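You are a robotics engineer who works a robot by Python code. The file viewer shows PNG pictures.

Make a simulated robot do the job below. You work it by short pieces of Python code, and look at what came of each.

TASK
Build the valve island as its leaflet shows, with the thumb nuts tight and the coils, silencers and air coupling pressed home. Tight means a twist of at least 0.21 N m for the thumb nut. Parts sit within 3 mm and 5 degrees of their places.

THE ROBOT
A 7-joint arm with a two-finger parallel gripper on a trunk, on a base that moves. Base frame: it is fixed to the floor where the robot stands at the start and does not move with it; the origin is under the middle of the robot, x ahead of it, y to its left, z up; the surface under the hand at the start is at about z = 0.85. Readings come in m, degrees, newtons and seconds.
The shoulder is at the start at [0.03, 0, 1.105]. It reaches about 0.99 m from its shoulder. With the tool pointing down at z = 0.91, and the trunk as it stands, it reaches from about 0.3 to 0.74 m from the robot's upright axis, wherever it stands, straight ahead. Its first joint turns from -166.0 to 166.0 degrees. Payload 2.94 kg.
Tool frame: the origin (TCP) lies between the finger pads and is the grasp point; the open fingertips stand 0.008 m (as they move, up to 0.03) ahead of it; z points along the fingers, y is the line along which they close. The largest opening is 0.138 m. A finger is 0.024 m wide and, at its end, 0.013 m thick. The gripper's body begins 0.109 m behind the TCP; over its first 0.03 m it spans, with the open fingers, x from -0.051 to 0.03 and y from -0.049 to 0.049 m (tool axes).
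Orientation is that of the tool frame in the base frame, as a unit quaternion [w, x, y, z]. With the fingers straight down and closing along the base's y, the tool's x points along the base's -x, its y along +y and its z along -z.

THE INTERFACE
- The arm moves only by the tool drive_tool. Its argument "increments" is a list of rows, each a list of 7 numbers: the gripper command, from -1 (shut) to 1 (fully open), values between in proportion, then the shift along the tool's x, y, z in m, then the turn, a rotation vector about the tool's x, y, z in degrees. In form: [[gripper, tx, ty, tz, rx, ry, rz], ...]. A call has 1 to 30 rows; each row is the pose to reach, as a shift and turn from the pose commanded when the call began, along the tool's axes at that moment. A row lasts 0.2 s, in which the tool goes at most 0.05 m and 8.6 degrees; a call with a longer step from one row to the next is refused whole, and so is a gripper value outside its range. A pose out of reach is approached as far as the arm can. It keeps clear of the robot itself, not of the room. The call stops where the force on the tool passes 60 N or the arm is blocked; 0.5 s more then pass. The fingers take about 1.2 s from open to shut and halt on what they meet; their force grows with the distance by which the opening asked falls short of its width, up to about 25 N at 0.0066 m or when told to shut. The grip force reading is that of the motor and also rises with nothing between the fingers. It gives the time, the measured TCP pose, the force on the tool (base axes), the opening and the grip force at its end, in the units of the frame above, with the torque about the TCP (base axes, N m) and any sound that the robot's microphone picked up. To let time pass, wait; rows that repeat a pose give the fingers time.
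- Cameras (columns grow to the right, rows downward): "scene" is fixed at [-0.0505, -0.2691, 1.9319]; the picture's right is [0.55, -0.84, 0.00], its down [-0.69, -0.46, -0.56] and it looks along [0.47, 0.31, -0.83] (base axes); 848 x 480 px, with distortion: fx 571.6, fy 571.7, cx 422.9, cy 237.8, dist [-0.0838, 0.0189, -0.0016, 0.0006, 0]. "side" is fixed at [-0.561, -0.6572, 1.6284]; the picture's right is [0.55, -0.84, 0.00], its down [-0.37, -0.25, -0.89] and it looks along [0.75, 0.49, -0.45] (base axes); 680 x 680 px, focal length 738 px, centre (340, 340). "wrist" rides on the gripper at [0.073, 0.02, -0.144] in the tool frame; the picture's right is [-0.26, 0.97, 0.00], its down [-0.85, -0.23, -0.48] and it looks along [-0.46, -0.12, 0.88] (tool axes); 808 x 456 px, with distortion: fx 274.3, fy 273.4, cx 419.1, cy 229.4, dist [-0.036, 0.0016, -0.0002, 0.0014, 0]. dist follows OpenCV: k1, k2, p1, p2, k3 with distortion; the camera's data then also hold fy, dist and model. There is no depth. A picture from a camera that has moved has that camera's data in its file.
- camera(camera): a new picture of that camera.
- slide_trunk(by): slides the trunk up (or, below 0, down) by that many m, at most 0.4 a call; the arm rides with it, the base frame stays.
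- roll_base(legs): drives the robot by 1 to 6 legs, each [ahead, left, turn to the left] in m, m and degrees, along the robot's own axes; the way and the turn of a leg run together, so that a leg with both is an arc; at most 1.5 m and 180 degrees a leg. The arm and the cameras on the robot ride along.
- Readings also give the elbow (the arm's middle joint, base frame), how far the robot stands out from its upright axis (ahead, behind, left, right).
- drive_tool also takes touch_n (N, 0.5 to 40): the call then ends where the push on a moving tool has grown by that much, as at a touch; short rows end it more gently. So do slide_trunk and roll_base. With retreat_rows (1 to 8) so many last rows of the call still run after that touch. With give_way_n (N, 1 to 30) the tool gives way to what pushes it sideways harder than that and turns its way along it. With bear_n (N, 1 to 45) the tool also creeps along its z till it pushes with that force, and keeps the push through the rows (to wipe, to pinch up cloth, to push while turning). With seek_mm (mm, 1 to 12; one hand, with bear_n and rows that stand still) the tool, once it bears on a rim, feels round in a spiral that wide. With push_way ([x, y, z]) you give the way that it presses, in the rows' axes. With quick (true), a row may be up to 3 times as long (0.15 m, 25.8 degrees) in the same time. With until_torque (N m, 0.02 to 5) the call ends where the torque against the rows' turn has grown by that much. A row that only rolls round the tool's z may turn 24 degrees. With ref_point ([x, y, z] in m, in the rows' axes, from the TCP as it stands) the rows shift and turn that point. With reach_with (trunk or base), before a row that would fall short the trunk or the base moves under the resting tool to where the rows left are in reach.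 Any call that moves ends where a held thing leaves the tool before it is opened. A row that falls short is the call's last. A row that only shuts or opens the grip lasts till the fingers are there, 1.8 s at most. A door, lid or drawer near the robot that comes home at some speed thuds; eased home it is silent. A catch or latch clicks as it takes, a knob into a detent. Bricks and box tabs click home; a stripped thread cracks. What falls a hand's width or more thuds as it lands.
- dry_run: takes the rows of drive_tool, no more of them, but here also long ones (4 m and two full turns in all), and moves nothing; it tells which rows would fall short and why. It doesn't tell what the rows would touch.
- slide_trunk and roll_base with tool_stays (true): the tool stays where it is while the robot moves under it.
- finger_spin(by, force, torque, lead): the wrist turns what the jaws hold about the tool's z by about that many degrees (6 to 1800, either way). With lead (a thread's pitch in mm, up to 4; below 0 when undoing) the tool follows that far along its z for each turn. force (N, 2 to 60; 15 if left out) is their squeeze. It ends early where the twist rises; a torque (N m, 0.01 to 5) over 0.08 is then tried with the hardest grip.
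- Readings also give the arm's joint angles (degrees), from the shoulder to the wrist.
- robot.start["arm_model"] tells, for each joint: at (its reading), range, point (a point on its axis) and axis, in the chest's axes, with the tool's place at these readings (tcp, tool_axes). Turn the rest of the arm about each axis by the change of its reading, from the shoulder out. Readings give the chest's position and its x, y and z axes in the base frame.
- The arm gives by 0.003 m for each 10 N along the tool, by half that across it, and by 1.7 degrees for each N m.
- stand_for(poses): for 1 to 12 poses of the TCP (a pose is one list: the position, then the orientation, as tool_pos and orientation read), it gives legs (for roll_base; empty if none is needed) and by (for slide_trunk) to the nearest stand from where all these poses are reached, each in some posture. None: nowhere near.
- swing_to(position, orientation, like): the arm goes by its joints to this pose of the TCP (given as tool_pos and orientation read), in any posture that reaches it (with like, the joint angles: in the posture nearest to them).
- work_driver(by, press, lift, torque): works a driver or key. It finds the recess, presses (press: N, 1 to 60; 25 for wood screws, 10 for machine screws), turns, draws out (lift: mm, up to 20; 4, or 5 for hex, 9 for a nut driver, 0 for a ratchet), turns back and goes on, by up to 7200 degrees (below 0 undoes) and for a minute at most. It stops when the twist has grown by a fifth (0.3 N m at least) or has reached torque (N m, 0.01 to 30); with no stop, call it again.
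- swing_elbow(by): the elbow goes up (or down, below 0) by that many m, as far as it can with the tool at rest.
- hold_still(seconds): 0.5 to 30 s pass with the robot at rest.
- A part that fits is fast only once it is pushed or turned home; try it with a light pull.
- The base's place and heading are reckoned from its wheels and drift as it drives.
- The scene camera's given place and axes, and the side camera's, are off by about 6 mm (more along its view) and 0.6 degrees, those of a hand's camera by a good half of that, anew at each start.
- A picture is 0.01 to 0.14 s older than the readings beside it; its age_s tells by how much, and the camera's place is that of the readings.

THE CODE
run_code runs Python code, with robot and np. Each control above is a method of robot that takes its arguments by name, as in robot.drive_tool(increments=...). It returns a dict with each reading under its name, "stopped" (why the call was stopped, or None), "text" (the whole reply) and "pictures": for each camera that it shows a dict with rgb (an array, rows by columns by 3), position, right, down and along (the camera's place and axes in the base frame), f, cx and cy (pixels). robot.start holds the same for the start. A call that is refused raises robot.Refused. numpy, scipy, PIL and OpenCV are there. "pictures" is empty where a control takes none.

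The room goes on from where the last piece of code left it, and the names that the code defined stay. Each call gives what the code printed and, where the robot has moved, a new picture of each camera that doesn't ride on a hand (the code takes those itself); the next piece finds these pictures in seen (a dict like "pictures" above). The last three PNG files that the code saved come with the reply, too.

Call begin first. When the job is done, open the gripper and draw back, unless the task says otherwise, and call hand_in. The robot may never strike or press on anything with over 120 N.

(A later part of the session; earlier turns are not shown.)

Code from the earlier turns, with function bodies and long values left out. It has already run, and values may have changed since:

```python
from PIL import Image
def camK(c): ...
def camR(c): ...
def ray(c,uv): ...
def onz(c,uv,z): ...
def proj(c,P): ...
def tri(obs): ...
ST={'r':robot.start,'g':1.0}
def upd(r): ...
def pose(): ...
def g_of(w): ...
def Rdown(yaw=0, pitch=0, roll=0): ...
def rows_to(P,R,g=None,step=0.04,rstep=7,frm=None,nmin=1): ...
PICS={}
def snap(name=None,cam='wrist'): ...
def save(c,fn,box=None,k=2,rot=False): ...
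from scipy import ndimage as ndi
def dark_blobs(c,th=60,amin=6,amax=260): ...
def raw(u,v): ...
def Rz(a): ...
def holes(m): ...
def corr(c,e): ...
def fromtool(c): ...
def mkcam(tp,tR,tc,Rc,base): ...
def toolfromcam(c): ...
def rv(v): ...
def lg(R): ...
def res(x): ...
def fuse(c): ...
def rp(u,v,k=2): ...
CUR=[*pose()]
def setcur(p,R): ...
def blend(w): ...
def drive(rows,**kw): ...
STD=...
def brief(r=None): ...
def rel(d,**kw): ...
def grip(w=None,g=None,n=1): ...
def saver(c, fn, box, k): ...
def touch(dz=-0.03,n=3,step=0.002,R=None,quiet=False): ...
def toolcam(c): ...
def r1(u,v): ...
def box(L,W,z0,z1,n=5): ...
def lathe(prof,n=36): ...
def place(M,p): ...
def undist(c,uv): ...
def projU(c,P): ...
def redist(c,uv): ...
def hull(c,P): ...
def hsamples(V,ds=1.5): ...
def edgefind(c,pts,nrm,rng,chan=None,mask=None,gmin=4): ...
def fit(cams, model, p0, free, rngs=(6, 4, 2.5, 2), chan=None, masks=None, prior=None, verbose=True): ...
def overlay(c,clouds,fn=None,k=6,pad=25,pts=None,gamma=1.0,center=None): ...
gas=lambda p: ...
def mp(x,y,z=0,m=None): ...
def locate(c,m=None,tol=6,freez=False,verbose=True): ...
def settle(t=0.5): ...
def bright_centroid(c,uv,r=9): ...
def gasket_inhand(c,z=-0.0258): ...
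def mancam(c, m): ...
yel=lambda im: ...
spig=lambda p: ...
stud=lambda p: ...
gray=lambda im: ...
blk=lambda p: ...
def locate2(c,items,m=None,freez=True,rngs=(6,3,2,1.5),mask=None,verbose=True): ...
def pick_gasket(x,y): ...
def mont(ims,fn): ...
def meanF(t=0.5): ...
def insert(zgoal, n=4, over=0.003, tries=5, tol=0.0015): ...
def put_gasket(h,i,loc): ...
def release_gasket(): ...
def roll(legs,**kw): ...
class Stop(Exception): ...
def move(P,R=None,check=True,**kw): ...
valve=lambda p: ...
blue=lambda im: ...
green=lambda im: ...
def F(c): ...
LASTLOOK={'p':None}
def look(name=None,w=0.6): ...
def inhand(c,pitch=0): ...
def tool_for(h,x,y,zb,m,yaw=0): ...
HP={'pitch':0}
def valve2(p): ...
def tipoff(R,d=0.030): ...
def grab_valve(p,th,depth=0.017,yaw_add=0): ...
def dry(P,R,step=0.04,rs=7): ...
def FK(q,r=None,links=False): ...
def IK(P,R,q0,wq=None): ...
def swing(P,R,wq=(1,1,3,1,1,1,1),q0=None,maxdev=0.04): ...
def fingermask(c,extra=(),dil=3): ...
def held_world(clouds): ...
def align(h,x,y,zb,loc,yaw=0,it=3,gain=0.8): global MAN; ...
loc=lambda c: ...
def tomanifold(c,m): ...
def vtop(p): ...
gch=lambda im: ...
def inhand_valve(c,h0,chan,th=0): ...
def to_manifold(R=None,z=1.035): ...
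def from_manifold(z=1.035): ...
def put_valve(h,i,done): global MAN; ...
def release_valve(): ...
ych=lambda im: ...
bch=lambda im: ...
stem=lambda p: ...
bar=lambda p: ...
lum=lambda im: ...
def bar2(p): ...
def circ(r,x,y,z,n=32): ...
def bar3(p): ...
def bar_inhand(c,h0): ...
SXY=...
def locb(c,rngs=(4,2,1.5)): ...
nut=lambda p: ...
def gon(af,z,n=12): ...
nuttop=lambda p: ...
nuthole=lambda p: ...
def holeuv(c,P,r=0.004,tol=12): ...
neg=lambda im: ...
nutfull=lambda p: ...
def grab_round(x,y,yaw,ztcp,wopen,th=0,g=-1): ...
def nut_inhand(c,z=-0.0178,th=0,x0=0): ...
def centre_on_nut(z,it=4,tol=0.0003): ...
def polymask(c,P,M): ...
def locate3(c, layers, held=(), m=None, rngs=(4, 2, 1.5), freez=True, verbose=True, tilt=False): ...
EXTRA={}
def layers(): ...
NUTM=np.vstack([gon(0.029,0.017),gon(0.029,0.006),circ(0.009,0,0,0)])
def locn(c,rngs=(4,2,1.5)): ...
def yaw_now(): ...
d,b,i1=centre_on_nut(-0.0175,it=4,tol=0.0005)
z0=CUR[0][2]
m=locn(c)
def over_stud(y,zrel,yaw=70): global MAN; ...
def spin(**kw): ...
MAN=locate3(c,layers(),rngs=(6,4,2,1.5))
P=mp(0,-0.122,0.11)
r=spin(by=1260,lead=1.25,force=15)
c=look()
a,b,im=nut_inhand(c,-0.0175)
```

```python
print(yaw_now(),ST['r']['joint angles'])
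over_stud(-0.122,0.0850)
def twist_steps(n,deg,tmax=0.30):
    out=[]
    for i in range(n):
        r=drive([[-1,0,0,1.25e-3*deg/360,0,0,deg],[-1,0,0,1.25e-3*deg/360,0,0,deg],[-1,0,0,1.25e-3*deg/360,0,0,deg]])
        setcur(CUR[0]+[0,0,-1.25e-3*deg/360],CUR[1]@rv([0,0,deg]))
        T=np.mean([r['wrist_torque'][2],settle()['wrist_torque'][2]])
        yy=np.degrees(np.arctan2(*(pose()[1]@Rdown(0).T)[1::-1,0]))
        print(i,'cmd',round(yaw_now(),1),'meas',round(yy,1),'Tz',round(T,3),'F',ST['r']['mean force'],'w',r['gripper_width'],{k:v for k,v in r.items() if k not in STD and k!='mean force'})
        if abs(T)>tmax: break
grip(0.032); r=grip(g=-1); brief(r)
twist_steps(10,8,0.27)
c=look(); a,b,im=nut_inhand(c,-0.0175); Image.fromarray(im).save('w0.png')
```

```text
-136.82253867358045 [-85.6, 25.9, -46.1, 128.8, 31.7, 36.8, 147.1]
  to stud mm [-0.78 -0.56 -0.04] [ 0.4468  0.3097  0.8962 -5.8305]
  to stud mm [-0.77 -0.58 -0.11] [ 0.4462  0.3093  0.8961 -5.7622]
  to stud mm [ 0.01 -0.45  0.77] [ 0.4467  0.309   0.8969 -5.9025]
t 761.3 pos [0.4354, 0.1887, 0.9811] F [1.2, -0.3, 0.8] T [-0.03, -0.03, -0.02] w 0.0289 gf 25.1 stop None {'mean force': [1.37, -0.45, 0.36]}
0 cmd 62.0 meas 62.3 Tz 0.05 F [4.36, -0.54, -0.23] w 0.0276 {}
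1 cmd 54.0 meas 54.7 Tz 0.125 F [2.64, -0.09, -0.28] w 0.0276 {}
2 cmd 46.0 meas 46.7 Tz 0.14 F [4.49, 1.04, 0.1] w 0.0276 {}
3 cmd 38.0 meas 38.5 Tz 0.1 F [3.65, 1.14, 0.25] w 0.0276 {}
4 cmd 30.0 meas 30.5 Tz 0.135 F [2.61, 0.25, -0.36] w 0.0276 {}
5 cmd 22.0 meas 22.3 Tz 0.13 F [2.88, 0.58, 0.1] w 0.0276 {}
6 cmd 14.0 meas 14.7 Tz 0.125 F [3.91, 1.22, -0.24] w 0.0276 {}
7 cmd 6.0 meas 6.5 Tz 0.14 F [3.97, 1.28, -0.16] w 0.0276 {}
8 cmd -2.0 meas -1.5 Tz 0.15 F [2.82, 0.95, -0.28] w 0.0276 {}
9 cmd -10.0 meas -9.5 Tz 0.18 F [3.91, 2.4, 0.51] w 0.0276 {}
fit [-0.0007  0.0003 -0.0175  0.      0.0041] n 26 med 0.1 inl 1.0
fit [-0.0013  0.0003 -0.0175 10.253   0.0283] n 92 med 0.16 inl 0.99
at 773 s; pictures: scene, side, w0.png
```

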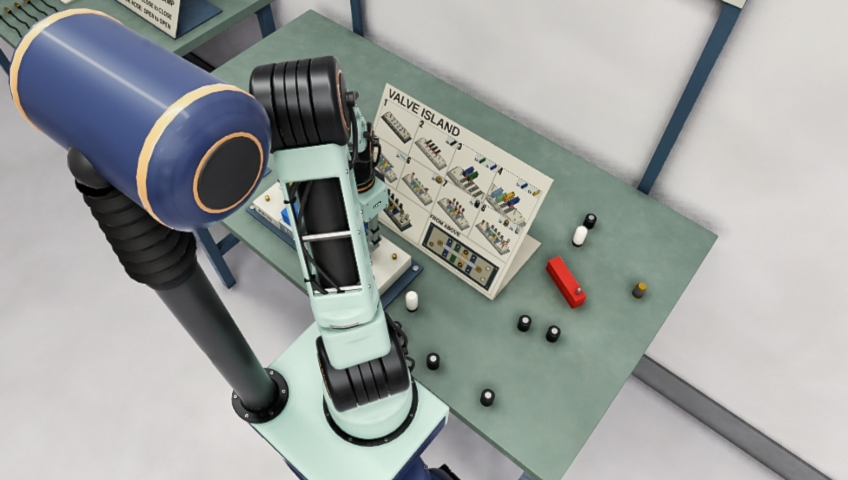

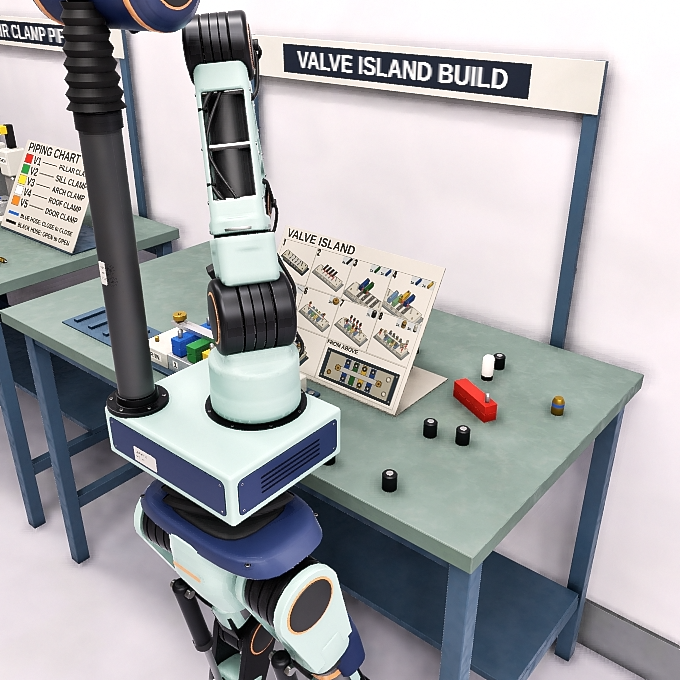

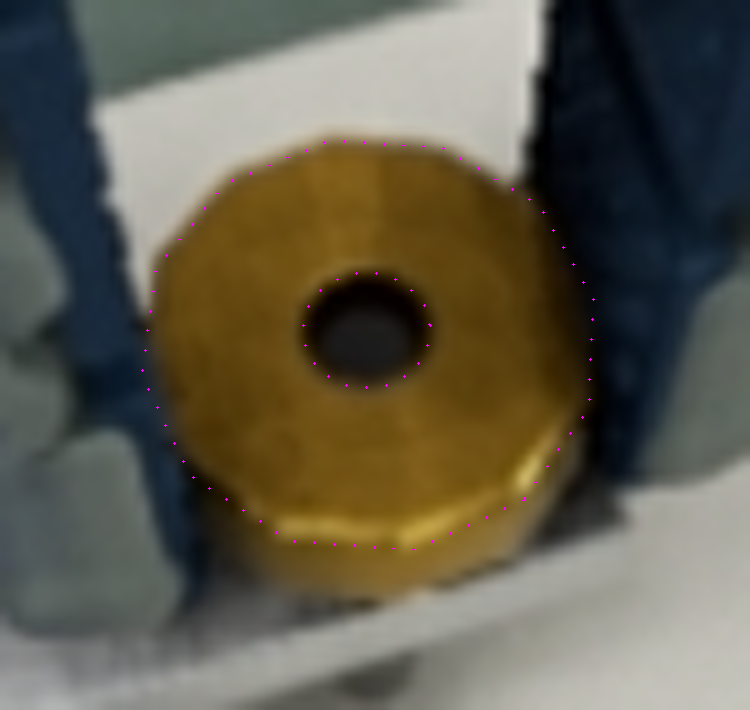

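```python
twist_steps(11,8,0.29); print(ST['r']['joint angles'])
c=look(); a,b,im=nut_inhand(c,-0.0175); Image.fromarray(im).save('w0.png')
```

```text
0 cmd -18.0 meas -17.7 Tz 0.19 F [3.64, -0.07, -0.16] w 0.028 {}
1 cmd -26.0 meas -25.5 Tz 0.2 F [2.79, 1.37, 0.44] w 0.028 {}
2 cmd -34.0 meas -33.6 Tz 0.205 F [3.09, 1.27, -0.23] w 0.028 {}
3 cmd -42.0 meas -41.1 Tz 0.28 F [3.28, 1.35, -0.19] w 0.028 {}
4 cmd -50.0 meas -49.0 Tz 0.365 F [0.62, 2.48, -0.45] w 0.0293 {}
[-67.0, 20.8, -24.1, 128.7, 15.3, 33.3, 74.6]
fit [ 0.0009  0.0004 -0.0175  0.      0.0041] n 26 med 0.09 inl 1.0
fit [ 0.0003  0.0004 -0.0175 -7.2664  0.0283] n 87 med 0.16 inl 1.0
at 779 s; pictures: scene, side, w0.png
```

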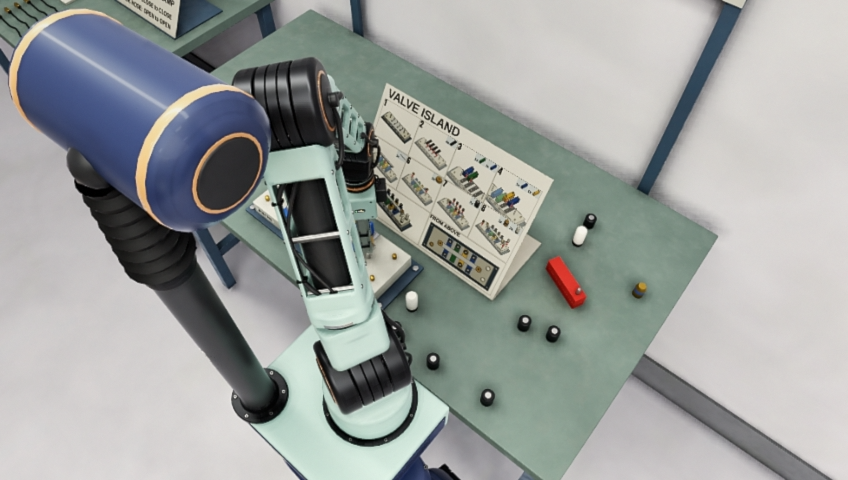

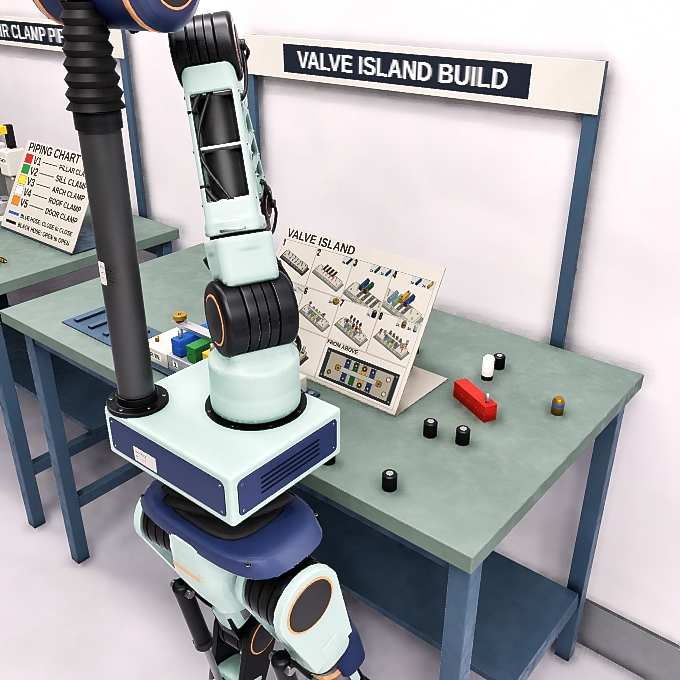

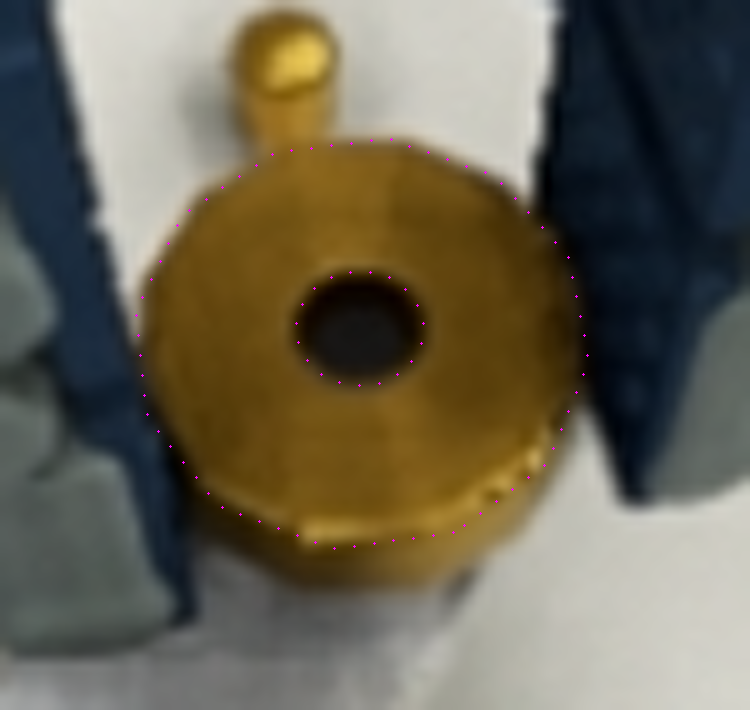

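```python
r=drive([[-1,0,0,0,0,0,-1.0]]); setcur(CUR[0],CUR[1]@rv([0,0,-1.0])); brief(r)
grip(0.042); rel([0,0,0.045],step=0.02); move(CUR[0],Rdown(10)); EXTRA['nutR']=place(NUTM,[0,-0.122,0.049,0])
move(mp(0,0.122,0.13),Rdown(70)); settle(); LASTLOOK['p']=None
c=look(); MAN=locate3(c,layers(),rngs=(6,4,2,1.5)); move(mp(0,0.122,0.11),step=0.01)
r=touch(MAN[2]+0.085-CUR[0][2],2.5,0.002,quiet=True); assert not r['stopped']
over_stud(0.122,0.0845)
grip(0.032); r=grip(g=-1); brief(r)
c=look(); a,b,i1=nut_inhand(c,-0.0175)
twist_steps(14,5,0.29); print(ST['r']['joint angles'])
c=look(); a,b,im=nut_inhand(c,-0.0175); mont([i1,im],'w0.png')
```

```text
t 779.7 pos [0.4338, 0.1892, 0.9808] F [0.7, 4.1, 0.1] T [0.07, 0.02, 0.02] w 0.0293 gf 24.7 stop None {}
loc [ 0.448   0.3095  0.8947 -5.6479] n 1076 med 0.25 inl 0.85
  to stud mm [-0.47 -0.8  -0.6 ] [ 0.4469  0.3095  0.895  -5.6075]
  to stud mm [-1.06  0.04 -0.6 ] [ 0.446   0.3098  0.8944 -5.5993]
  to stud mm [ 0.09 -0.35  0.1 ] [ 0.4463  0.3094  0.8945 -5.6342]
t 794.2 pos [0.4598, 0.4312, 0.9781] F [2.9, -0.4, -0.3] T [-0.03, -0.07, 0.02] w 0.0298 gf 24.3 stop None {'mean force': [1.46, -0.51, -0.37]}
fit [-0.0007  0.0006 -0.0175  0.      0.0045] n 27 med 0.06 inl 1.0
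fit [-0.0009  0.0006 -0.0175  8.2003  0.0282] n 89 med 0.15 inl 0.96
0 cmd 65.0 meas 65.3 Tz 0.05 F [2.78, -0.45, -0.09] w 0.0291 {}
1 cmd 60.0 meas 60.0 Tz -0.04 F [3.0, -0.61, 0.24] w 0.0287 {}
2 cmd 55.0 meas 55.3 Tz 0.12 F [2.06, -1.65, 0.06] w 0.0279 {}
3 cmd 50.0 meas 50.6 Tz 0.31 F [2.45, -0.87, 2.23] w 0.0284 {}
[-66.4, 42.8, -4.9, 85.9, 4.0, 51.2, 3.9]
fit [-0.0002  0.0004 -0.0175  0.      0.0043] n 27 med 0.07 inl 1.0
fit [-0.0005  0.0005 -0.0175 -0.6861  0.0283] n 91 med 0.16 inl 1.0
at 799 s; pictures: scene, side, w0.png
```

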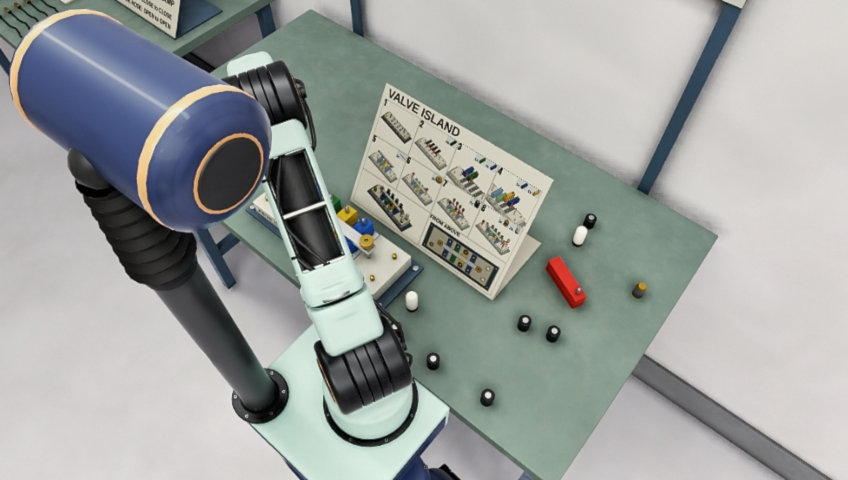

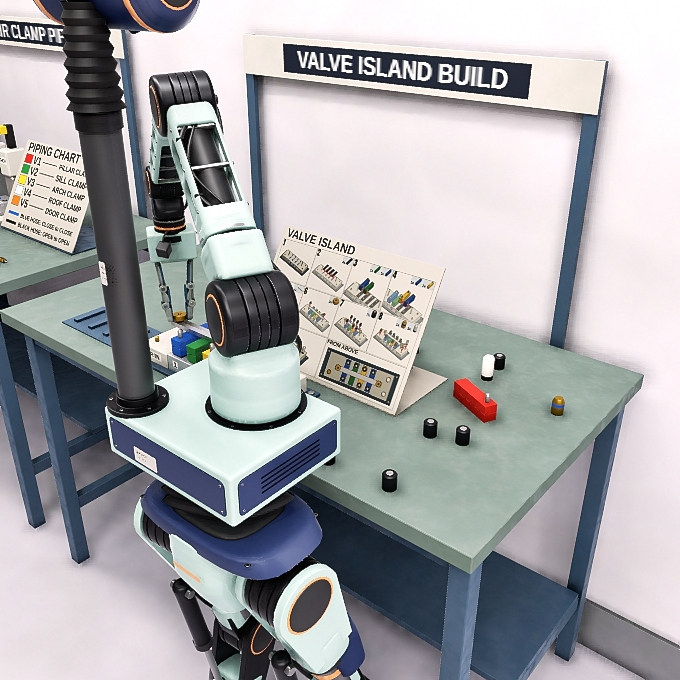

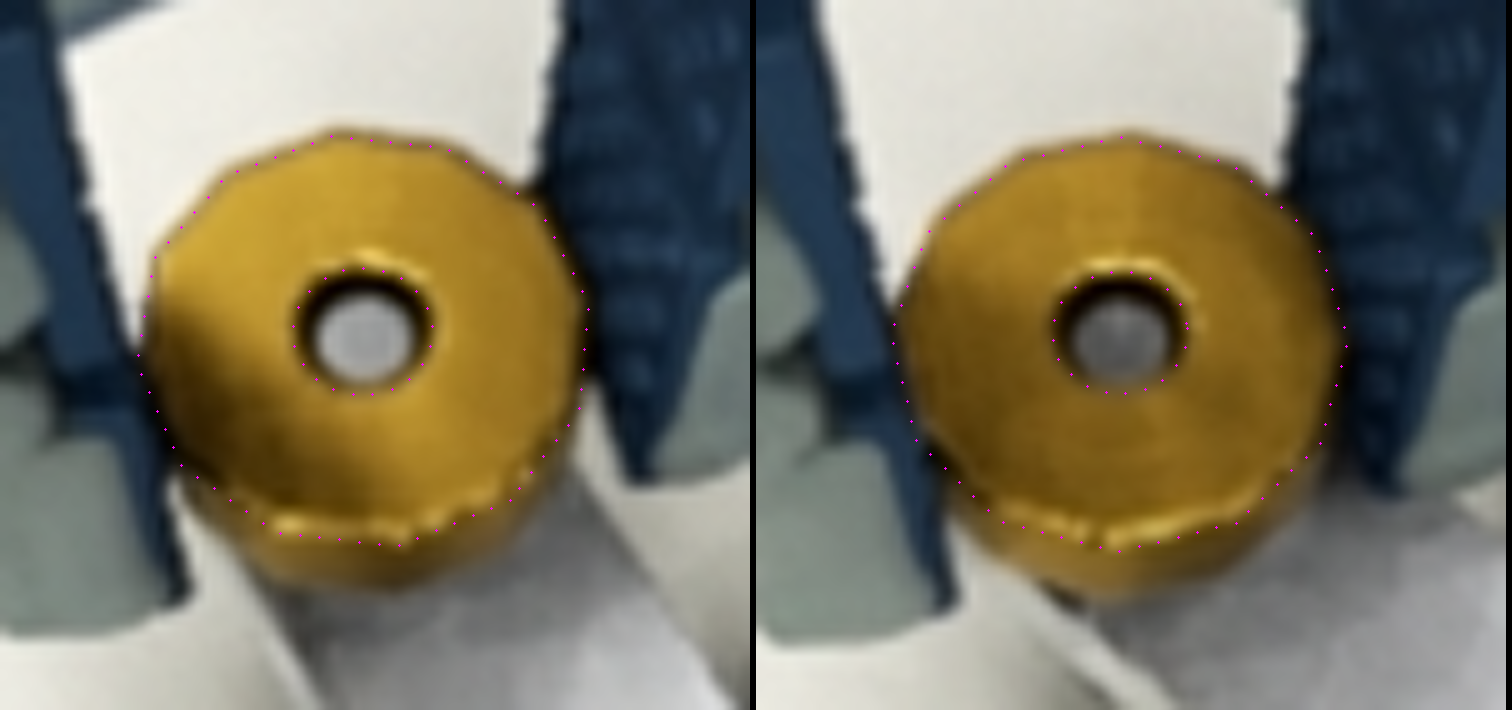

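```python
r=drive([[-1,0,0,0,0,0,-1.0]]); setcur(CUR[0],CUR[1]@rv([0,0,-1.0]))
grip(0.042); rel([0,0,0.05],step=0.02); move(CUR[0],Rdown(-6)); grip(0.138)
move(mp(0.0,0.10,0.125),Rdown(-20,30)); move(mp(0.0,0.11,0.115),Rdown(-25,58)); settle(); LASTLOOK['p']=None
c=look('NL'); print(ST['r']['joint angles'],c['position'])
m=locate3(c,layers(),rngs=(6,4,2,1.5)); cm=tomanifold(c,m)
ims=[]
for y in (0.122,-0.122):
    p=fit([cm],nutfull,[0,y,0.066,0,0.029,0.010],[2,3],chan=yel,rngs=(4,3,2)); ims.append(overlay(cm,nutfull(p),k=12 if y>0 else 16,pad=18 if y>0 else 12,gamma=0.7))
mont(ims,'w1.png'); save(c,'w0.png',rot=True)
```

```text
[-106.4, 57.5, -31.0, 85.3, -34.2, 62.9, 125.3] [0.3224 0.503  1.0233]
loc [ 0.4472  0.3095  0.8949 -6.0051] n 1128 med 0.31 inl 0.8
fit [0.     0.122  0.0653 2.9662 0.029  0.01  ] n 103 med 0.41 inl 0.81
fit [ 0.     -0.122   0.0659 -1.9159  0.029   0.01  ] n 68 med 0.38 inl 0.85
at 809 s; pictures: scene, side, w1.png, w0.png
```

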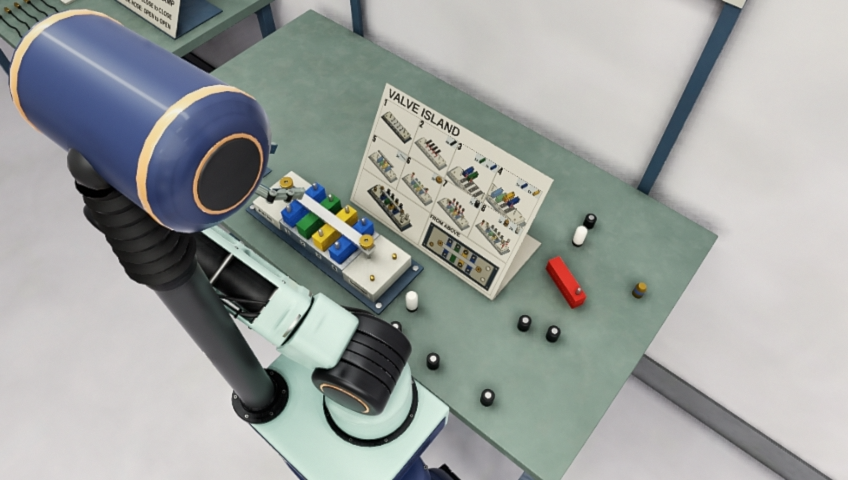

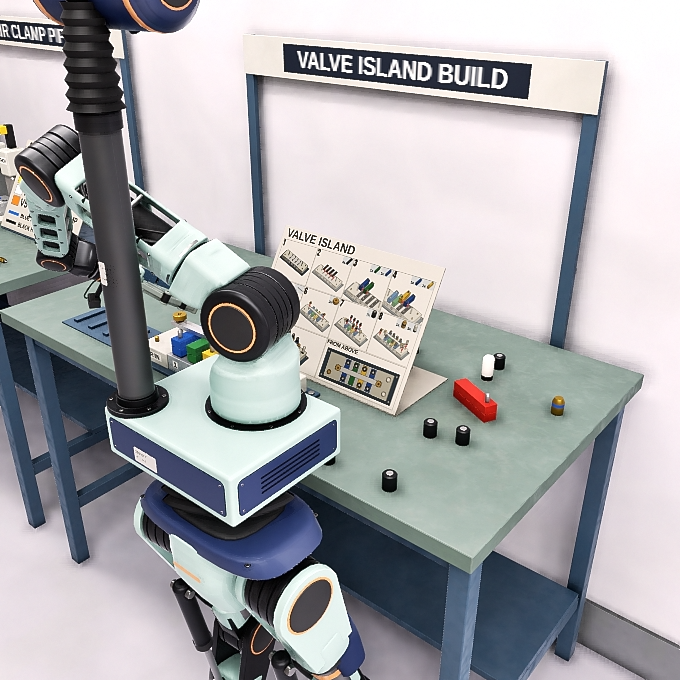

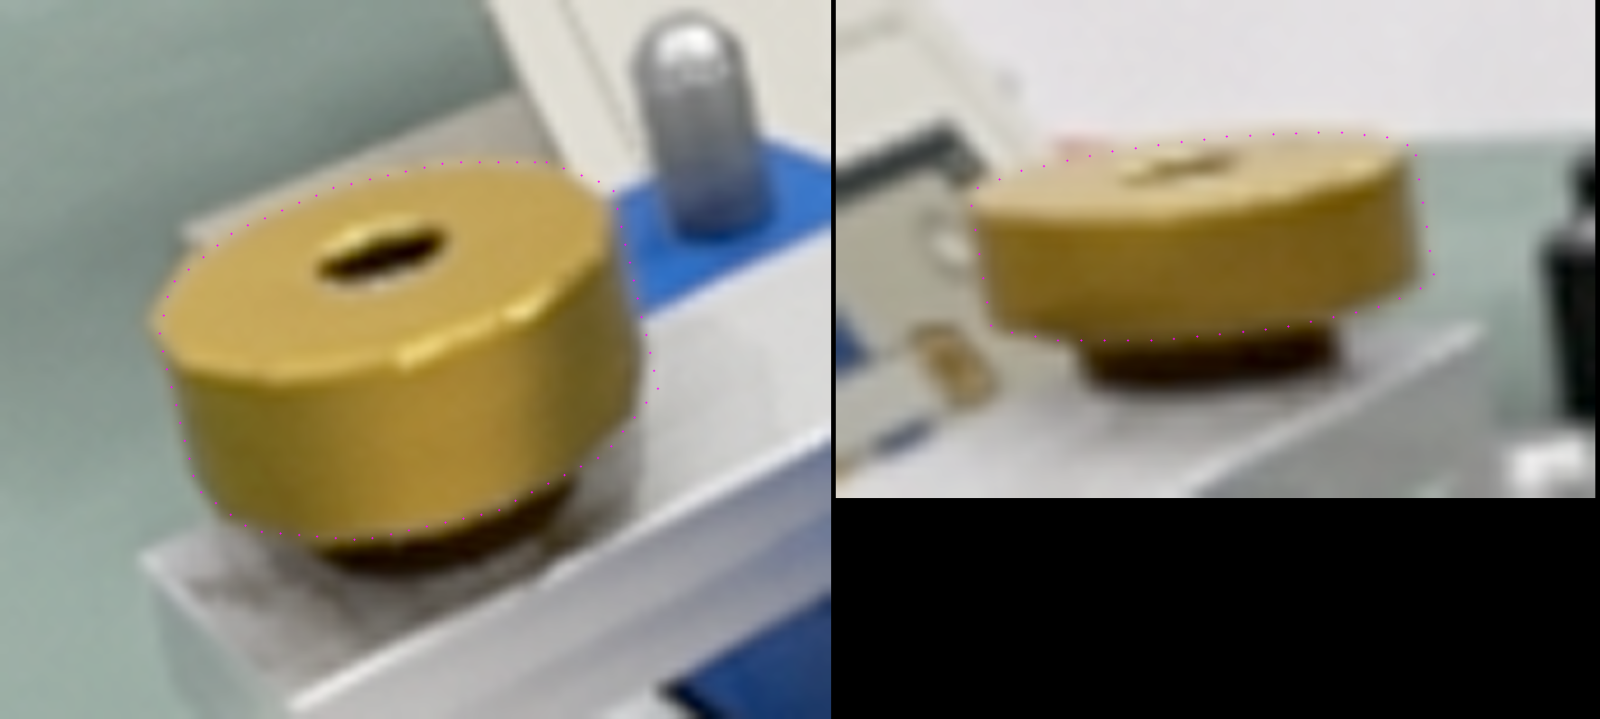

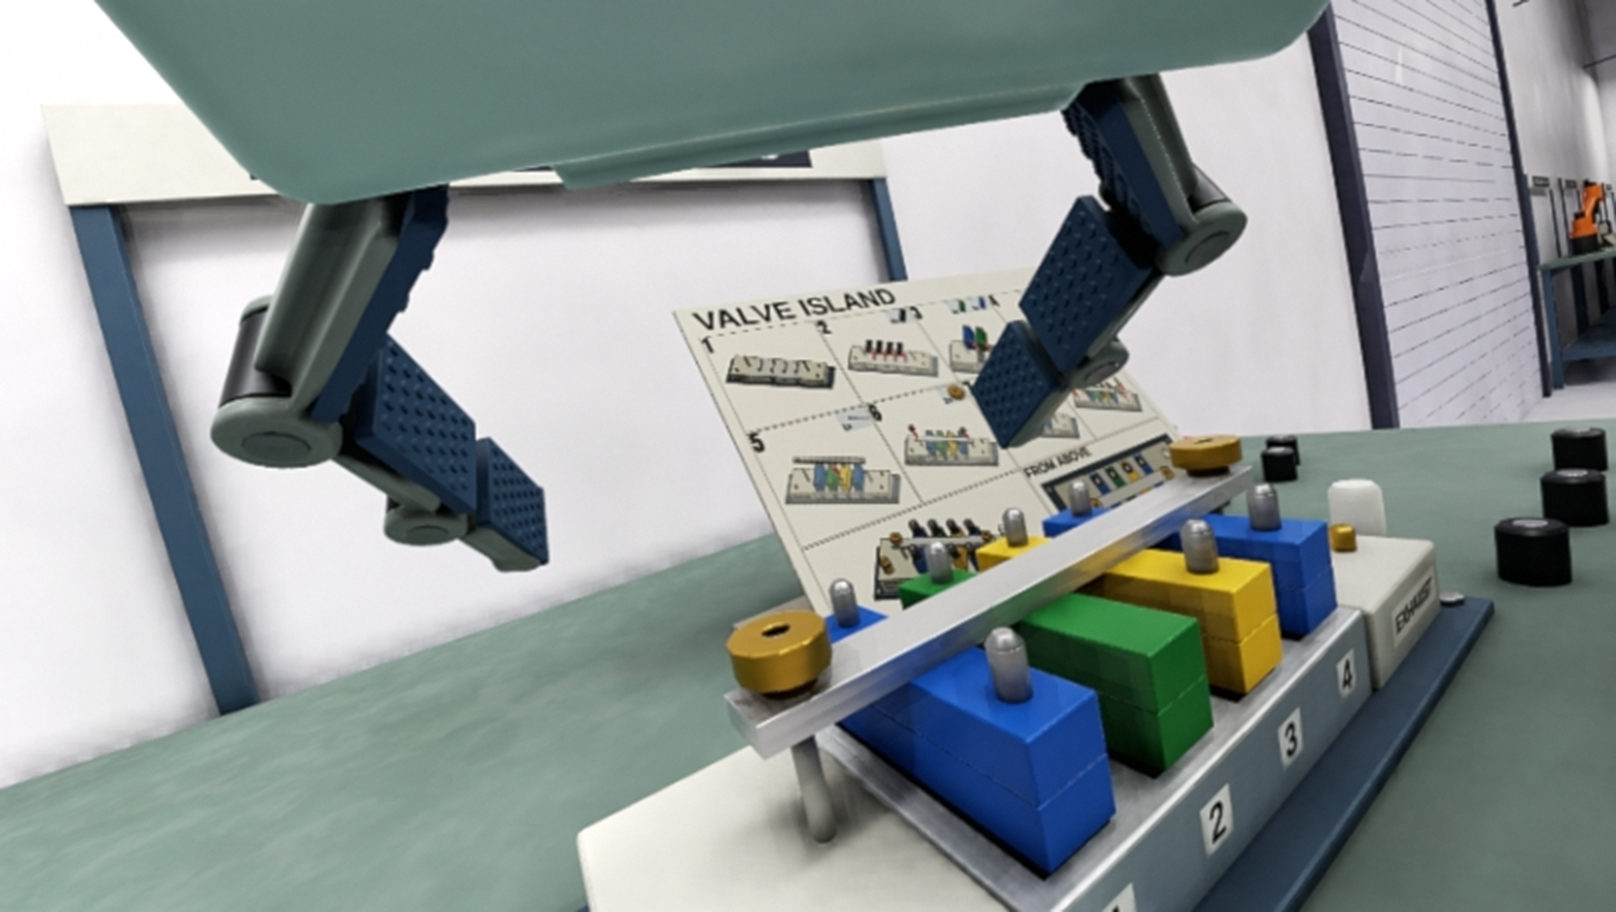

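```python
move(mp(0.0,0.10,0.125),Rdown(-20,30)); move(mp(0,0.05,0.135),Rdown(-6)); 
MAN[:4]=[0.4473,0.3095,0.8952,-5.8]
from_manifold(); print(ST['r']['joint angles'])
move([0.54,-0.22,0.97],Rdown(-20,35)); settle(); ca=look('K0')
grip(0.05); move([0.497,-0.19,0.96],Rdown(-6,0)); settle(); cb=look('K1')
coil=lambda p:[place(lathe([(p[4],0),(p[4],p[5]-p[6]),(p[4]-p[6],p[5])]),p)]
disc=lambda p:[place(circ(p[4],0,0,0),p)]
dark=lambda im:-im.mean(2)
def bright_near(c,P,k=25):
    g=c['rgb'].astype(float).min(2); u=proj(c,P)[0]; x,y=int(u[0]),int(u[1]); x0,y0=max(x-k,0),max(y-k,0)
    sub=g[y0:y+k+1,x0:x+k+1]; s_=ndi.gaussian_filter(sub,2.5)-ndi.gaussian_filter(sub,6); j=np.unravel_index(s_.argmax(),s_.shape)
    return np.array([x0+j[1],y0+j[0]],float)
ims=[]
for xy in ((0.492,-0.16),(0.505,-0.22)):
    P0=onz(cb,bright_near(cb,[*xy,0.883]),0.883); print(P0)
    pd=fit([cb],disc,[*P0,0,0.006],[0,1,4],chan=lum,rngs=(3,2))
    pc=fit([ca,cb],coil,[pd[0],pd[1],0.8505,0,0.013,0.032,0.002],[0,1,4,5],chan=dark,rngs=(6,3,2))
    pd=fit([ca,cb],disc,[pc[0],pc[1],0.8505+pc[5],0,0.006],[0,1,2,4],chan=lum,rngs=(3,2))
    ims+=[overlay(c,coil(pc)+disc(pd),k=7,pad=10,gamma=0.6) for c in (ca,cb)]
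mont(ims,'w0.png')
```

```text
[-1.2, 15.1, -21.8, 123.6, 8.2, 42.8, -25.8]
[ 0.4971 -0.1601  0.883 ]
fit [ 0.4989 -0.1598  0.883   0.      0.006 ] n 31 med 0.09 inl 1.0
fit [ 0.4994 -0.1598  0.8505  0.      0.0125  0.0339  0.002 ] n 145 med 0.13 inl 0.94
fit [ 0.4968 -0.1597  0.8893  0.      0.0057] n 82 med 0.12 inl 1.0
[ 0.5096 -0.2206  0.883 ]
fit [ 0.5106 -0.2199  0.883   0.      0.0061] n 28 med 0.05 inl 1.0
fit [ 0.5127 -0.2206  0.8505  0.      0.0127  0.0302  0.002 ] n 177 med 0.18 inl 0.75
fit [ 0.5098 -0.2188  0.8858  0.      0.0059] n 65 med 0.16 inl 1.0
at 823 s; pictures: scene, side, w0.png
```

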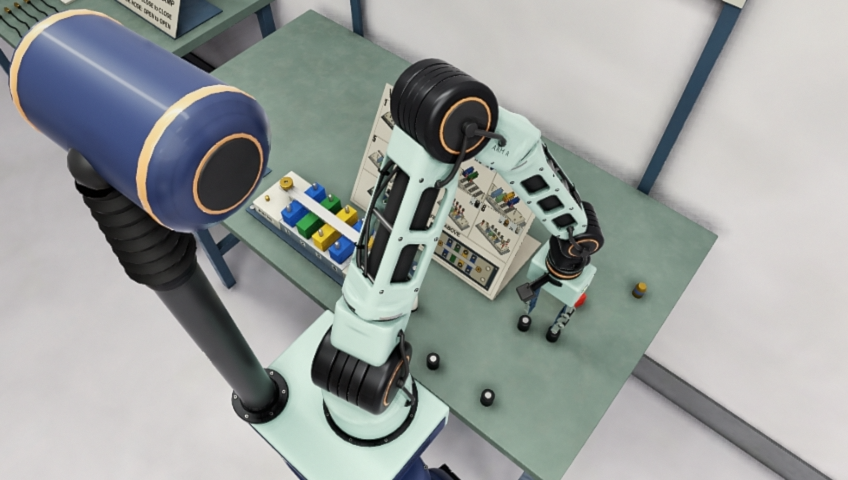

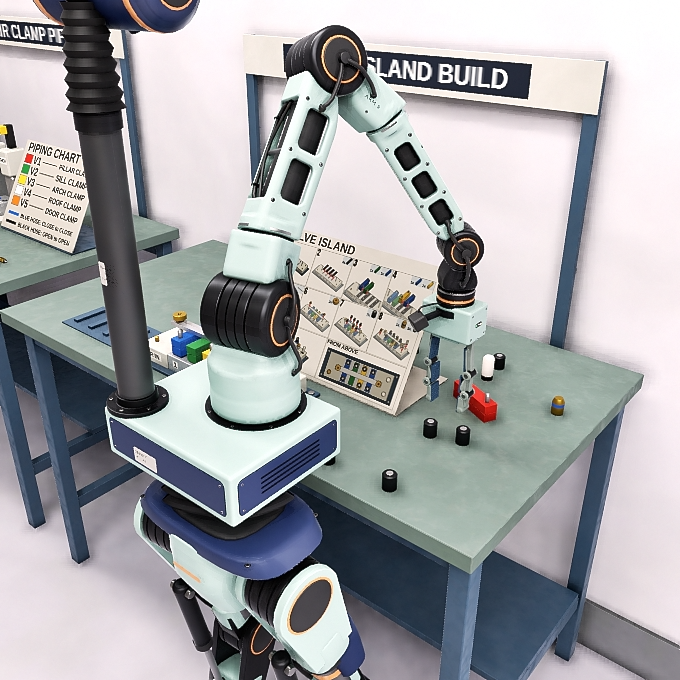

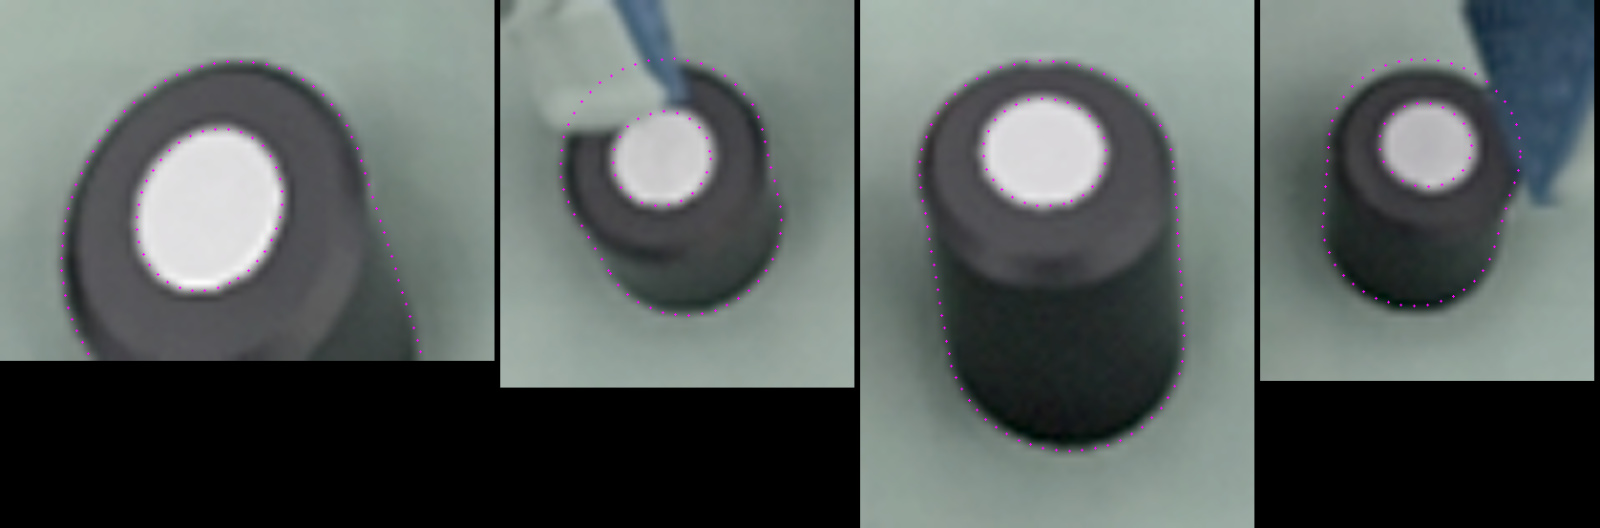

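```python
coil2=lambda p:coil(p)+disc([p[0],p[1],p[2]+p[5]+p[7],0,0.006])
pc=fit([ca],coil2,[0.5105,-0.2195,0.8505,0,0.013,0.032,0.003,0.001],[0,1,4,5,6,7],rngs=(4,3,2))
cN=PICS['NL']
for uv in ((1536,524),(1578,478)):
    P0=onz(cN,rp(*uv),0.884)
    pN=fit([cN],coil,[P0[0],P0[1],0.8505,0,0.013,0.032,0.003],[0,1,4,5,6],chan=dark,rngs=(8,5,3,2))
mont([overlay(ca,coil2(pc),k=9,pad=10,gamma=0.6),overlay(cN,coil(pN),k=12,pad=15,gamma=0.6)],'w0.png')
```

```text
fit [ 0.5128 -0.2206  0.8505  0.      0.0128  0.0405  0.0125 -0.01  ] n 148 med 0.11 inl 1.0
fit [ 0.3394  0.0535  0.8505  0.      0.0127  0.0245 -0.    ] n 99 med 0.1 inl 0.88
fit [ 0.3248 -0.0479  0.8505  0.      0.0126  0.025   0.    ] n 86 med 0.14 inl 0.74
at 823 s; pictures: w0.png
```

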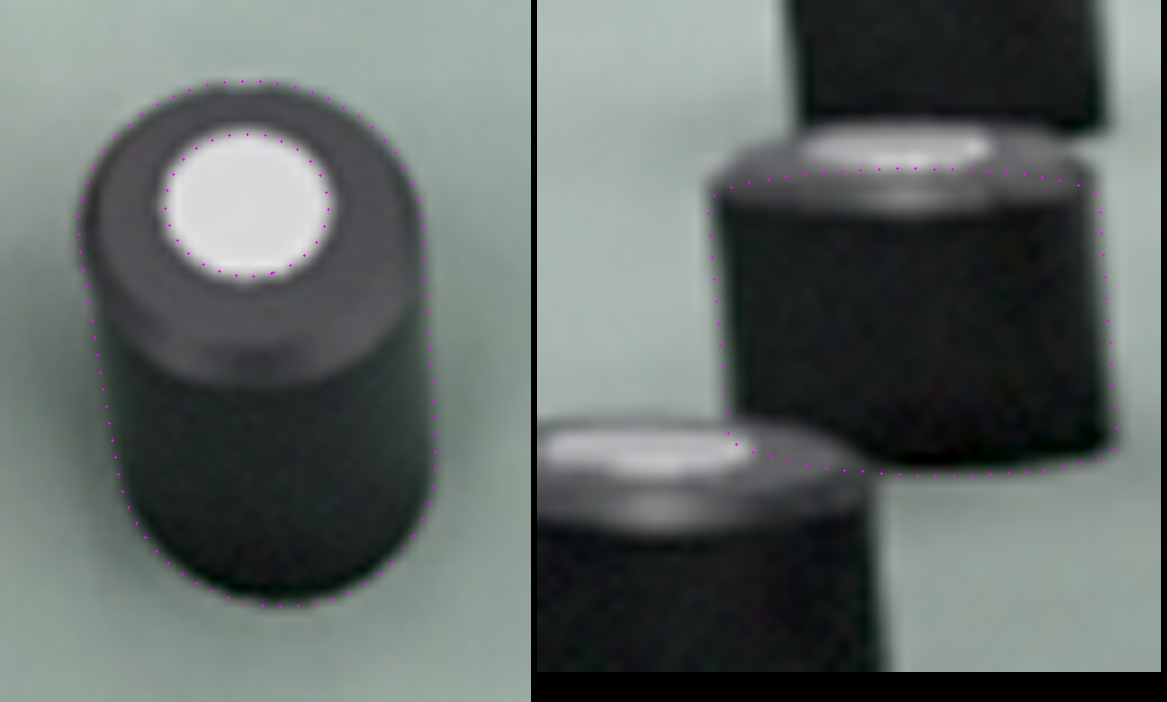

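```python
COILM=lathe([(0.013,0),(0.013,0.0275),(0.0105,0.030)])
CT=0.0305
def find_coil(c,xy,k=25):
    z=0.8505+CT; P0=onz(c,bright_near(c,[*xy,z],k),z)
    return fit([c],disc,[*P0,0,0.006],[0,1,4],chan=lum,rngs=(3,2),verbose=False)
def coil_inhand(c,th=0,z=-0.0145):
    ci=inhand(c,th); x0=0.0
    P0=onz(ci,bright_near(ci,[x0,0,z],14),z)
    a=fit([ci],disc,[*P0,0,0.006],[0,1,4],chan=lum,rngs=(3,2))
    b=fit([ci],lambda p:[place(COILM,p)],[a[0],a[1],z-CT,0],[0,1],chan=dark,rngs=(3,2),masks=[fingermask(c,dil=1)])
    return a,b,overlay(ci,disc(a)+[place(COILM,[a[0],a[1],z-CT,0])],k=7,pad=14,gamma=0.6)
def pick_coil(xy,yaw,zhover=0.945):
    grip(0.05) if abs(ST['r']['gripper_width']-0.05)>0.004 else None
    move([*xy,max(CUR[0][2],0.98)],Rdown(yaw)); move([*xy,zhover],step=0.02); settle(); LASTLOOK['p']=None
    c=look(); p=find_coil(c,xy); print('coil at',p); im0=overlay(c,disc(p)+[place(COILM,[p[0],p[1],0.8505,0])],k=3,pad=70,gamma=0.7)
    assert abs(p[4]-0.006)<0.0007
    move([p[0],p[1],0.92],step=0.01,g=g_of(0.042))
    r=touch(0.8955-CUR[0][2],2.0,0.0025,quiet=True)
    if r['stopped']: brief(r); raise Stop('touched')
    settle(); a,b,_=coil_inhand(look())
    if np.linalg.norm(a[:2])>0.001: rel(CUR[1]@Rdown(0).T@np.r_[a[:2]*0.9,0],step=0.002)
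    grip(0.030); r=grip(g=-1); brief(r); HP['pitch']=0
    rel([0,0,0.008],step=0.004); move([*CUR[0][:2],0.99],step=0.03); settle()
    a,b,im=coil_inhand(look())
    return np.array([a[0],a[1],-0.045,0]),[im0,im]
h,ims=pick_coil((0.5115,-0.220),-60); mont(ims,'w0.png'); print(h)
```

```text
coil at [ 0.5116 -0.2211  0.881   0.      0.0061]
fit [-0.0007  0.0009 -0.0145  0.      0.0061] n 38 med 0.05 inl 1.0
fit [-0.0006  0.001  -0.045   0.    ] n 90 med 0.22 inl 0.94
t 831.9 pos [0.5125, -0.2214, 0.8961] F [0.3, -0.9, -0.7] T [-0.01, 0.0, -0.02] w 0.0259 gf 24.6 stop None {'mean force': [-0.03, 0.04, 0.17]}
fit [-0.0005  0.0004 -0.0145  0.      0.0061] n 38 med 0.04 inl 1.0
fit [-0.0004  0.0004 -0.045   0.    ] n 54 med 0.25 inl 0.98
[-0.0005  0.0004 -0.045   0.    ]
at 834 s; pictures: scene, side, w0.png
```

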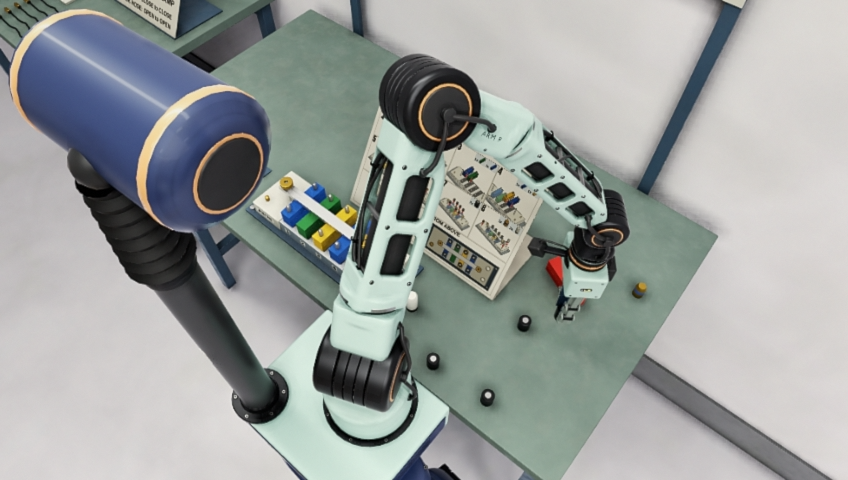

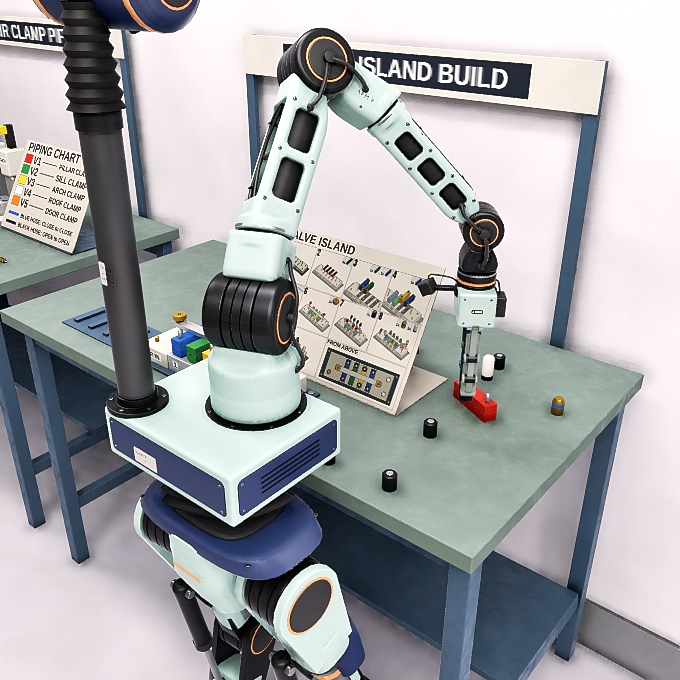

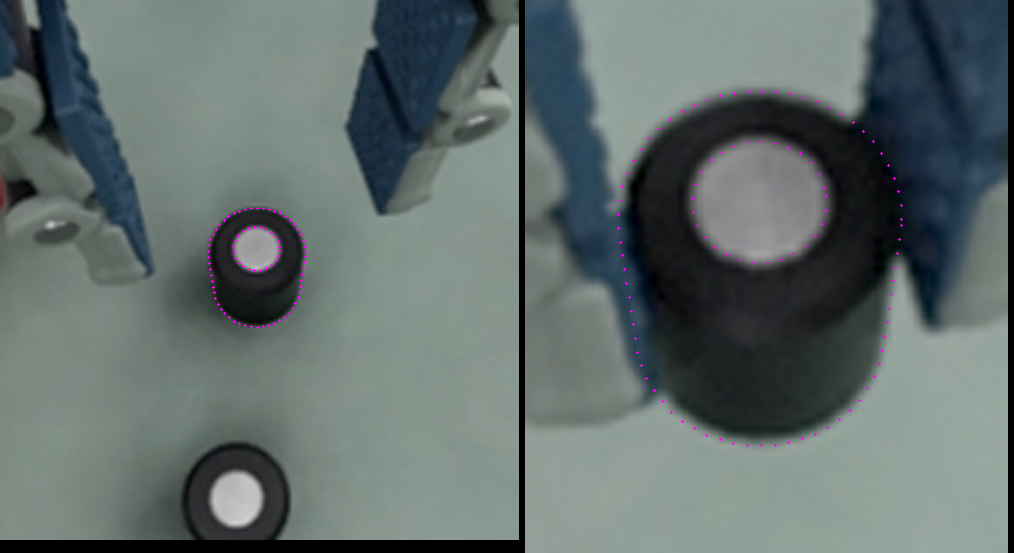

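```python
def locc(c,rngs=(4,2,1.5),verbose=True): return locate3(c,layers(),held_world([place(HELD['M'],h)]),rngs=rngs,verbose=verbose)
HELD={'M':COILM}
def bring(h,x,y,ztip,yaw=90,zfly=1.04):
    # hover the held part's underside over a peg whose tip is ztip above the manifold, and align
    global MAN
    P,R=tool_for(h,x,y,ztip+0.028,MAN,yaw); move([P[0],P[1],zfly],R); move(P,R,step=0.015); settle(); LASTLOOK['p']=None
    c=look(); m=locc(c,(6,4,2,1.5))
    if np.linalg.norm(m[:3]-MAN[:3])>0.005: print(m,MAN); raise Stop('manifold fit jumped')
    MAN=m; P,R=tool_for(h,x,y,ztip+0.006,MAN,yaw); move(P,R,step=0.005); settle()
    return align(h,x,y,ztip+0.003,locc,yaw=yaw,it=3,gain=0.7)
def state(h,x,y,yaw=90,verbose=False):
    c=look(); m=locc(c,verbose=verbose); zb=CUR[0][2]+h[2]-m[2]
    print('  underside at',round(zb*1000,1),'mm; xy off',np.round((Rz(-m[3])@(tool_for(h,x,y,0,m,yaw)[0]-CUR[0]))[:2]*1000,2),'reading z',ST['r']['tool_pos'][2]); return c,m,zb
move([0.50,-0.20,1.04],Rdown(-6)); to_manifold(Rdown(40),1.04)
key=(0,1); x,y=SXY[key]
c=bring(h,x,y,0.0573)
r=touch(-0.024,4,0.001); print(meanF())
c,m,zb=state(h,x,y); a,b,im=coil_inhand(c); save(c,'w0.png',rot=True,k=1.5)
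```

```text
loc [ 0.4466  0.3098  0.8957 -5.7104] n 1028 med 0.24 inl 0.83
loc [ 0.4472  0.3109  0.8952 -5.6617] n 1082 med 0.25 inl 0.85
  corr mm [ 0.02  1.14 -3.17] rot [-0.   -0.06  0.05]
loc [ 0.4478  0.3114  0.8952 -5.613 ] n 1092 med 0.25 inl 0.86
  corr mm [ 0.57  0.94 -0.02] rot [-0.    0.    0.05]
loc [ 0.4488  0.3111  0.8954 -5.5661] n 1091 med 0.25 inl 0.85
  corr mm [1.17 0.04 0.19] rot [-0.    0.    0.05]
t 854.6 pos [0.4961, 0.382, 0.9803] F [0.5, 0.6, 0.4] T [0.02, 0.03, 0.01] w 0.0259 gf 25.5 stop stopped in row 24: the force on the tool changed by as much as was asked; the commanded pose now lies on the row's line, as far along as the tool got {'heard': 'snap', 'stopped in row 24': "the force on the tool changed by as much as was asked; the commanded pose now lies on the row's line, as far along as the tool got"}
[-0.03 -0.04 -0.05]
  underside at 40.6 mm; xy off [-0.08  0.54] reading z 0.9803
fit [-0.0004  0.0005 -0.0145  0.      0.0059] n 38 med 0.08 inl 1.0
fit [-0.0004  0.0003 -0.045   0.    ] n 51 med 0.11 inl 0.9
at 855 s; pictures: scene, side, w0.png
```

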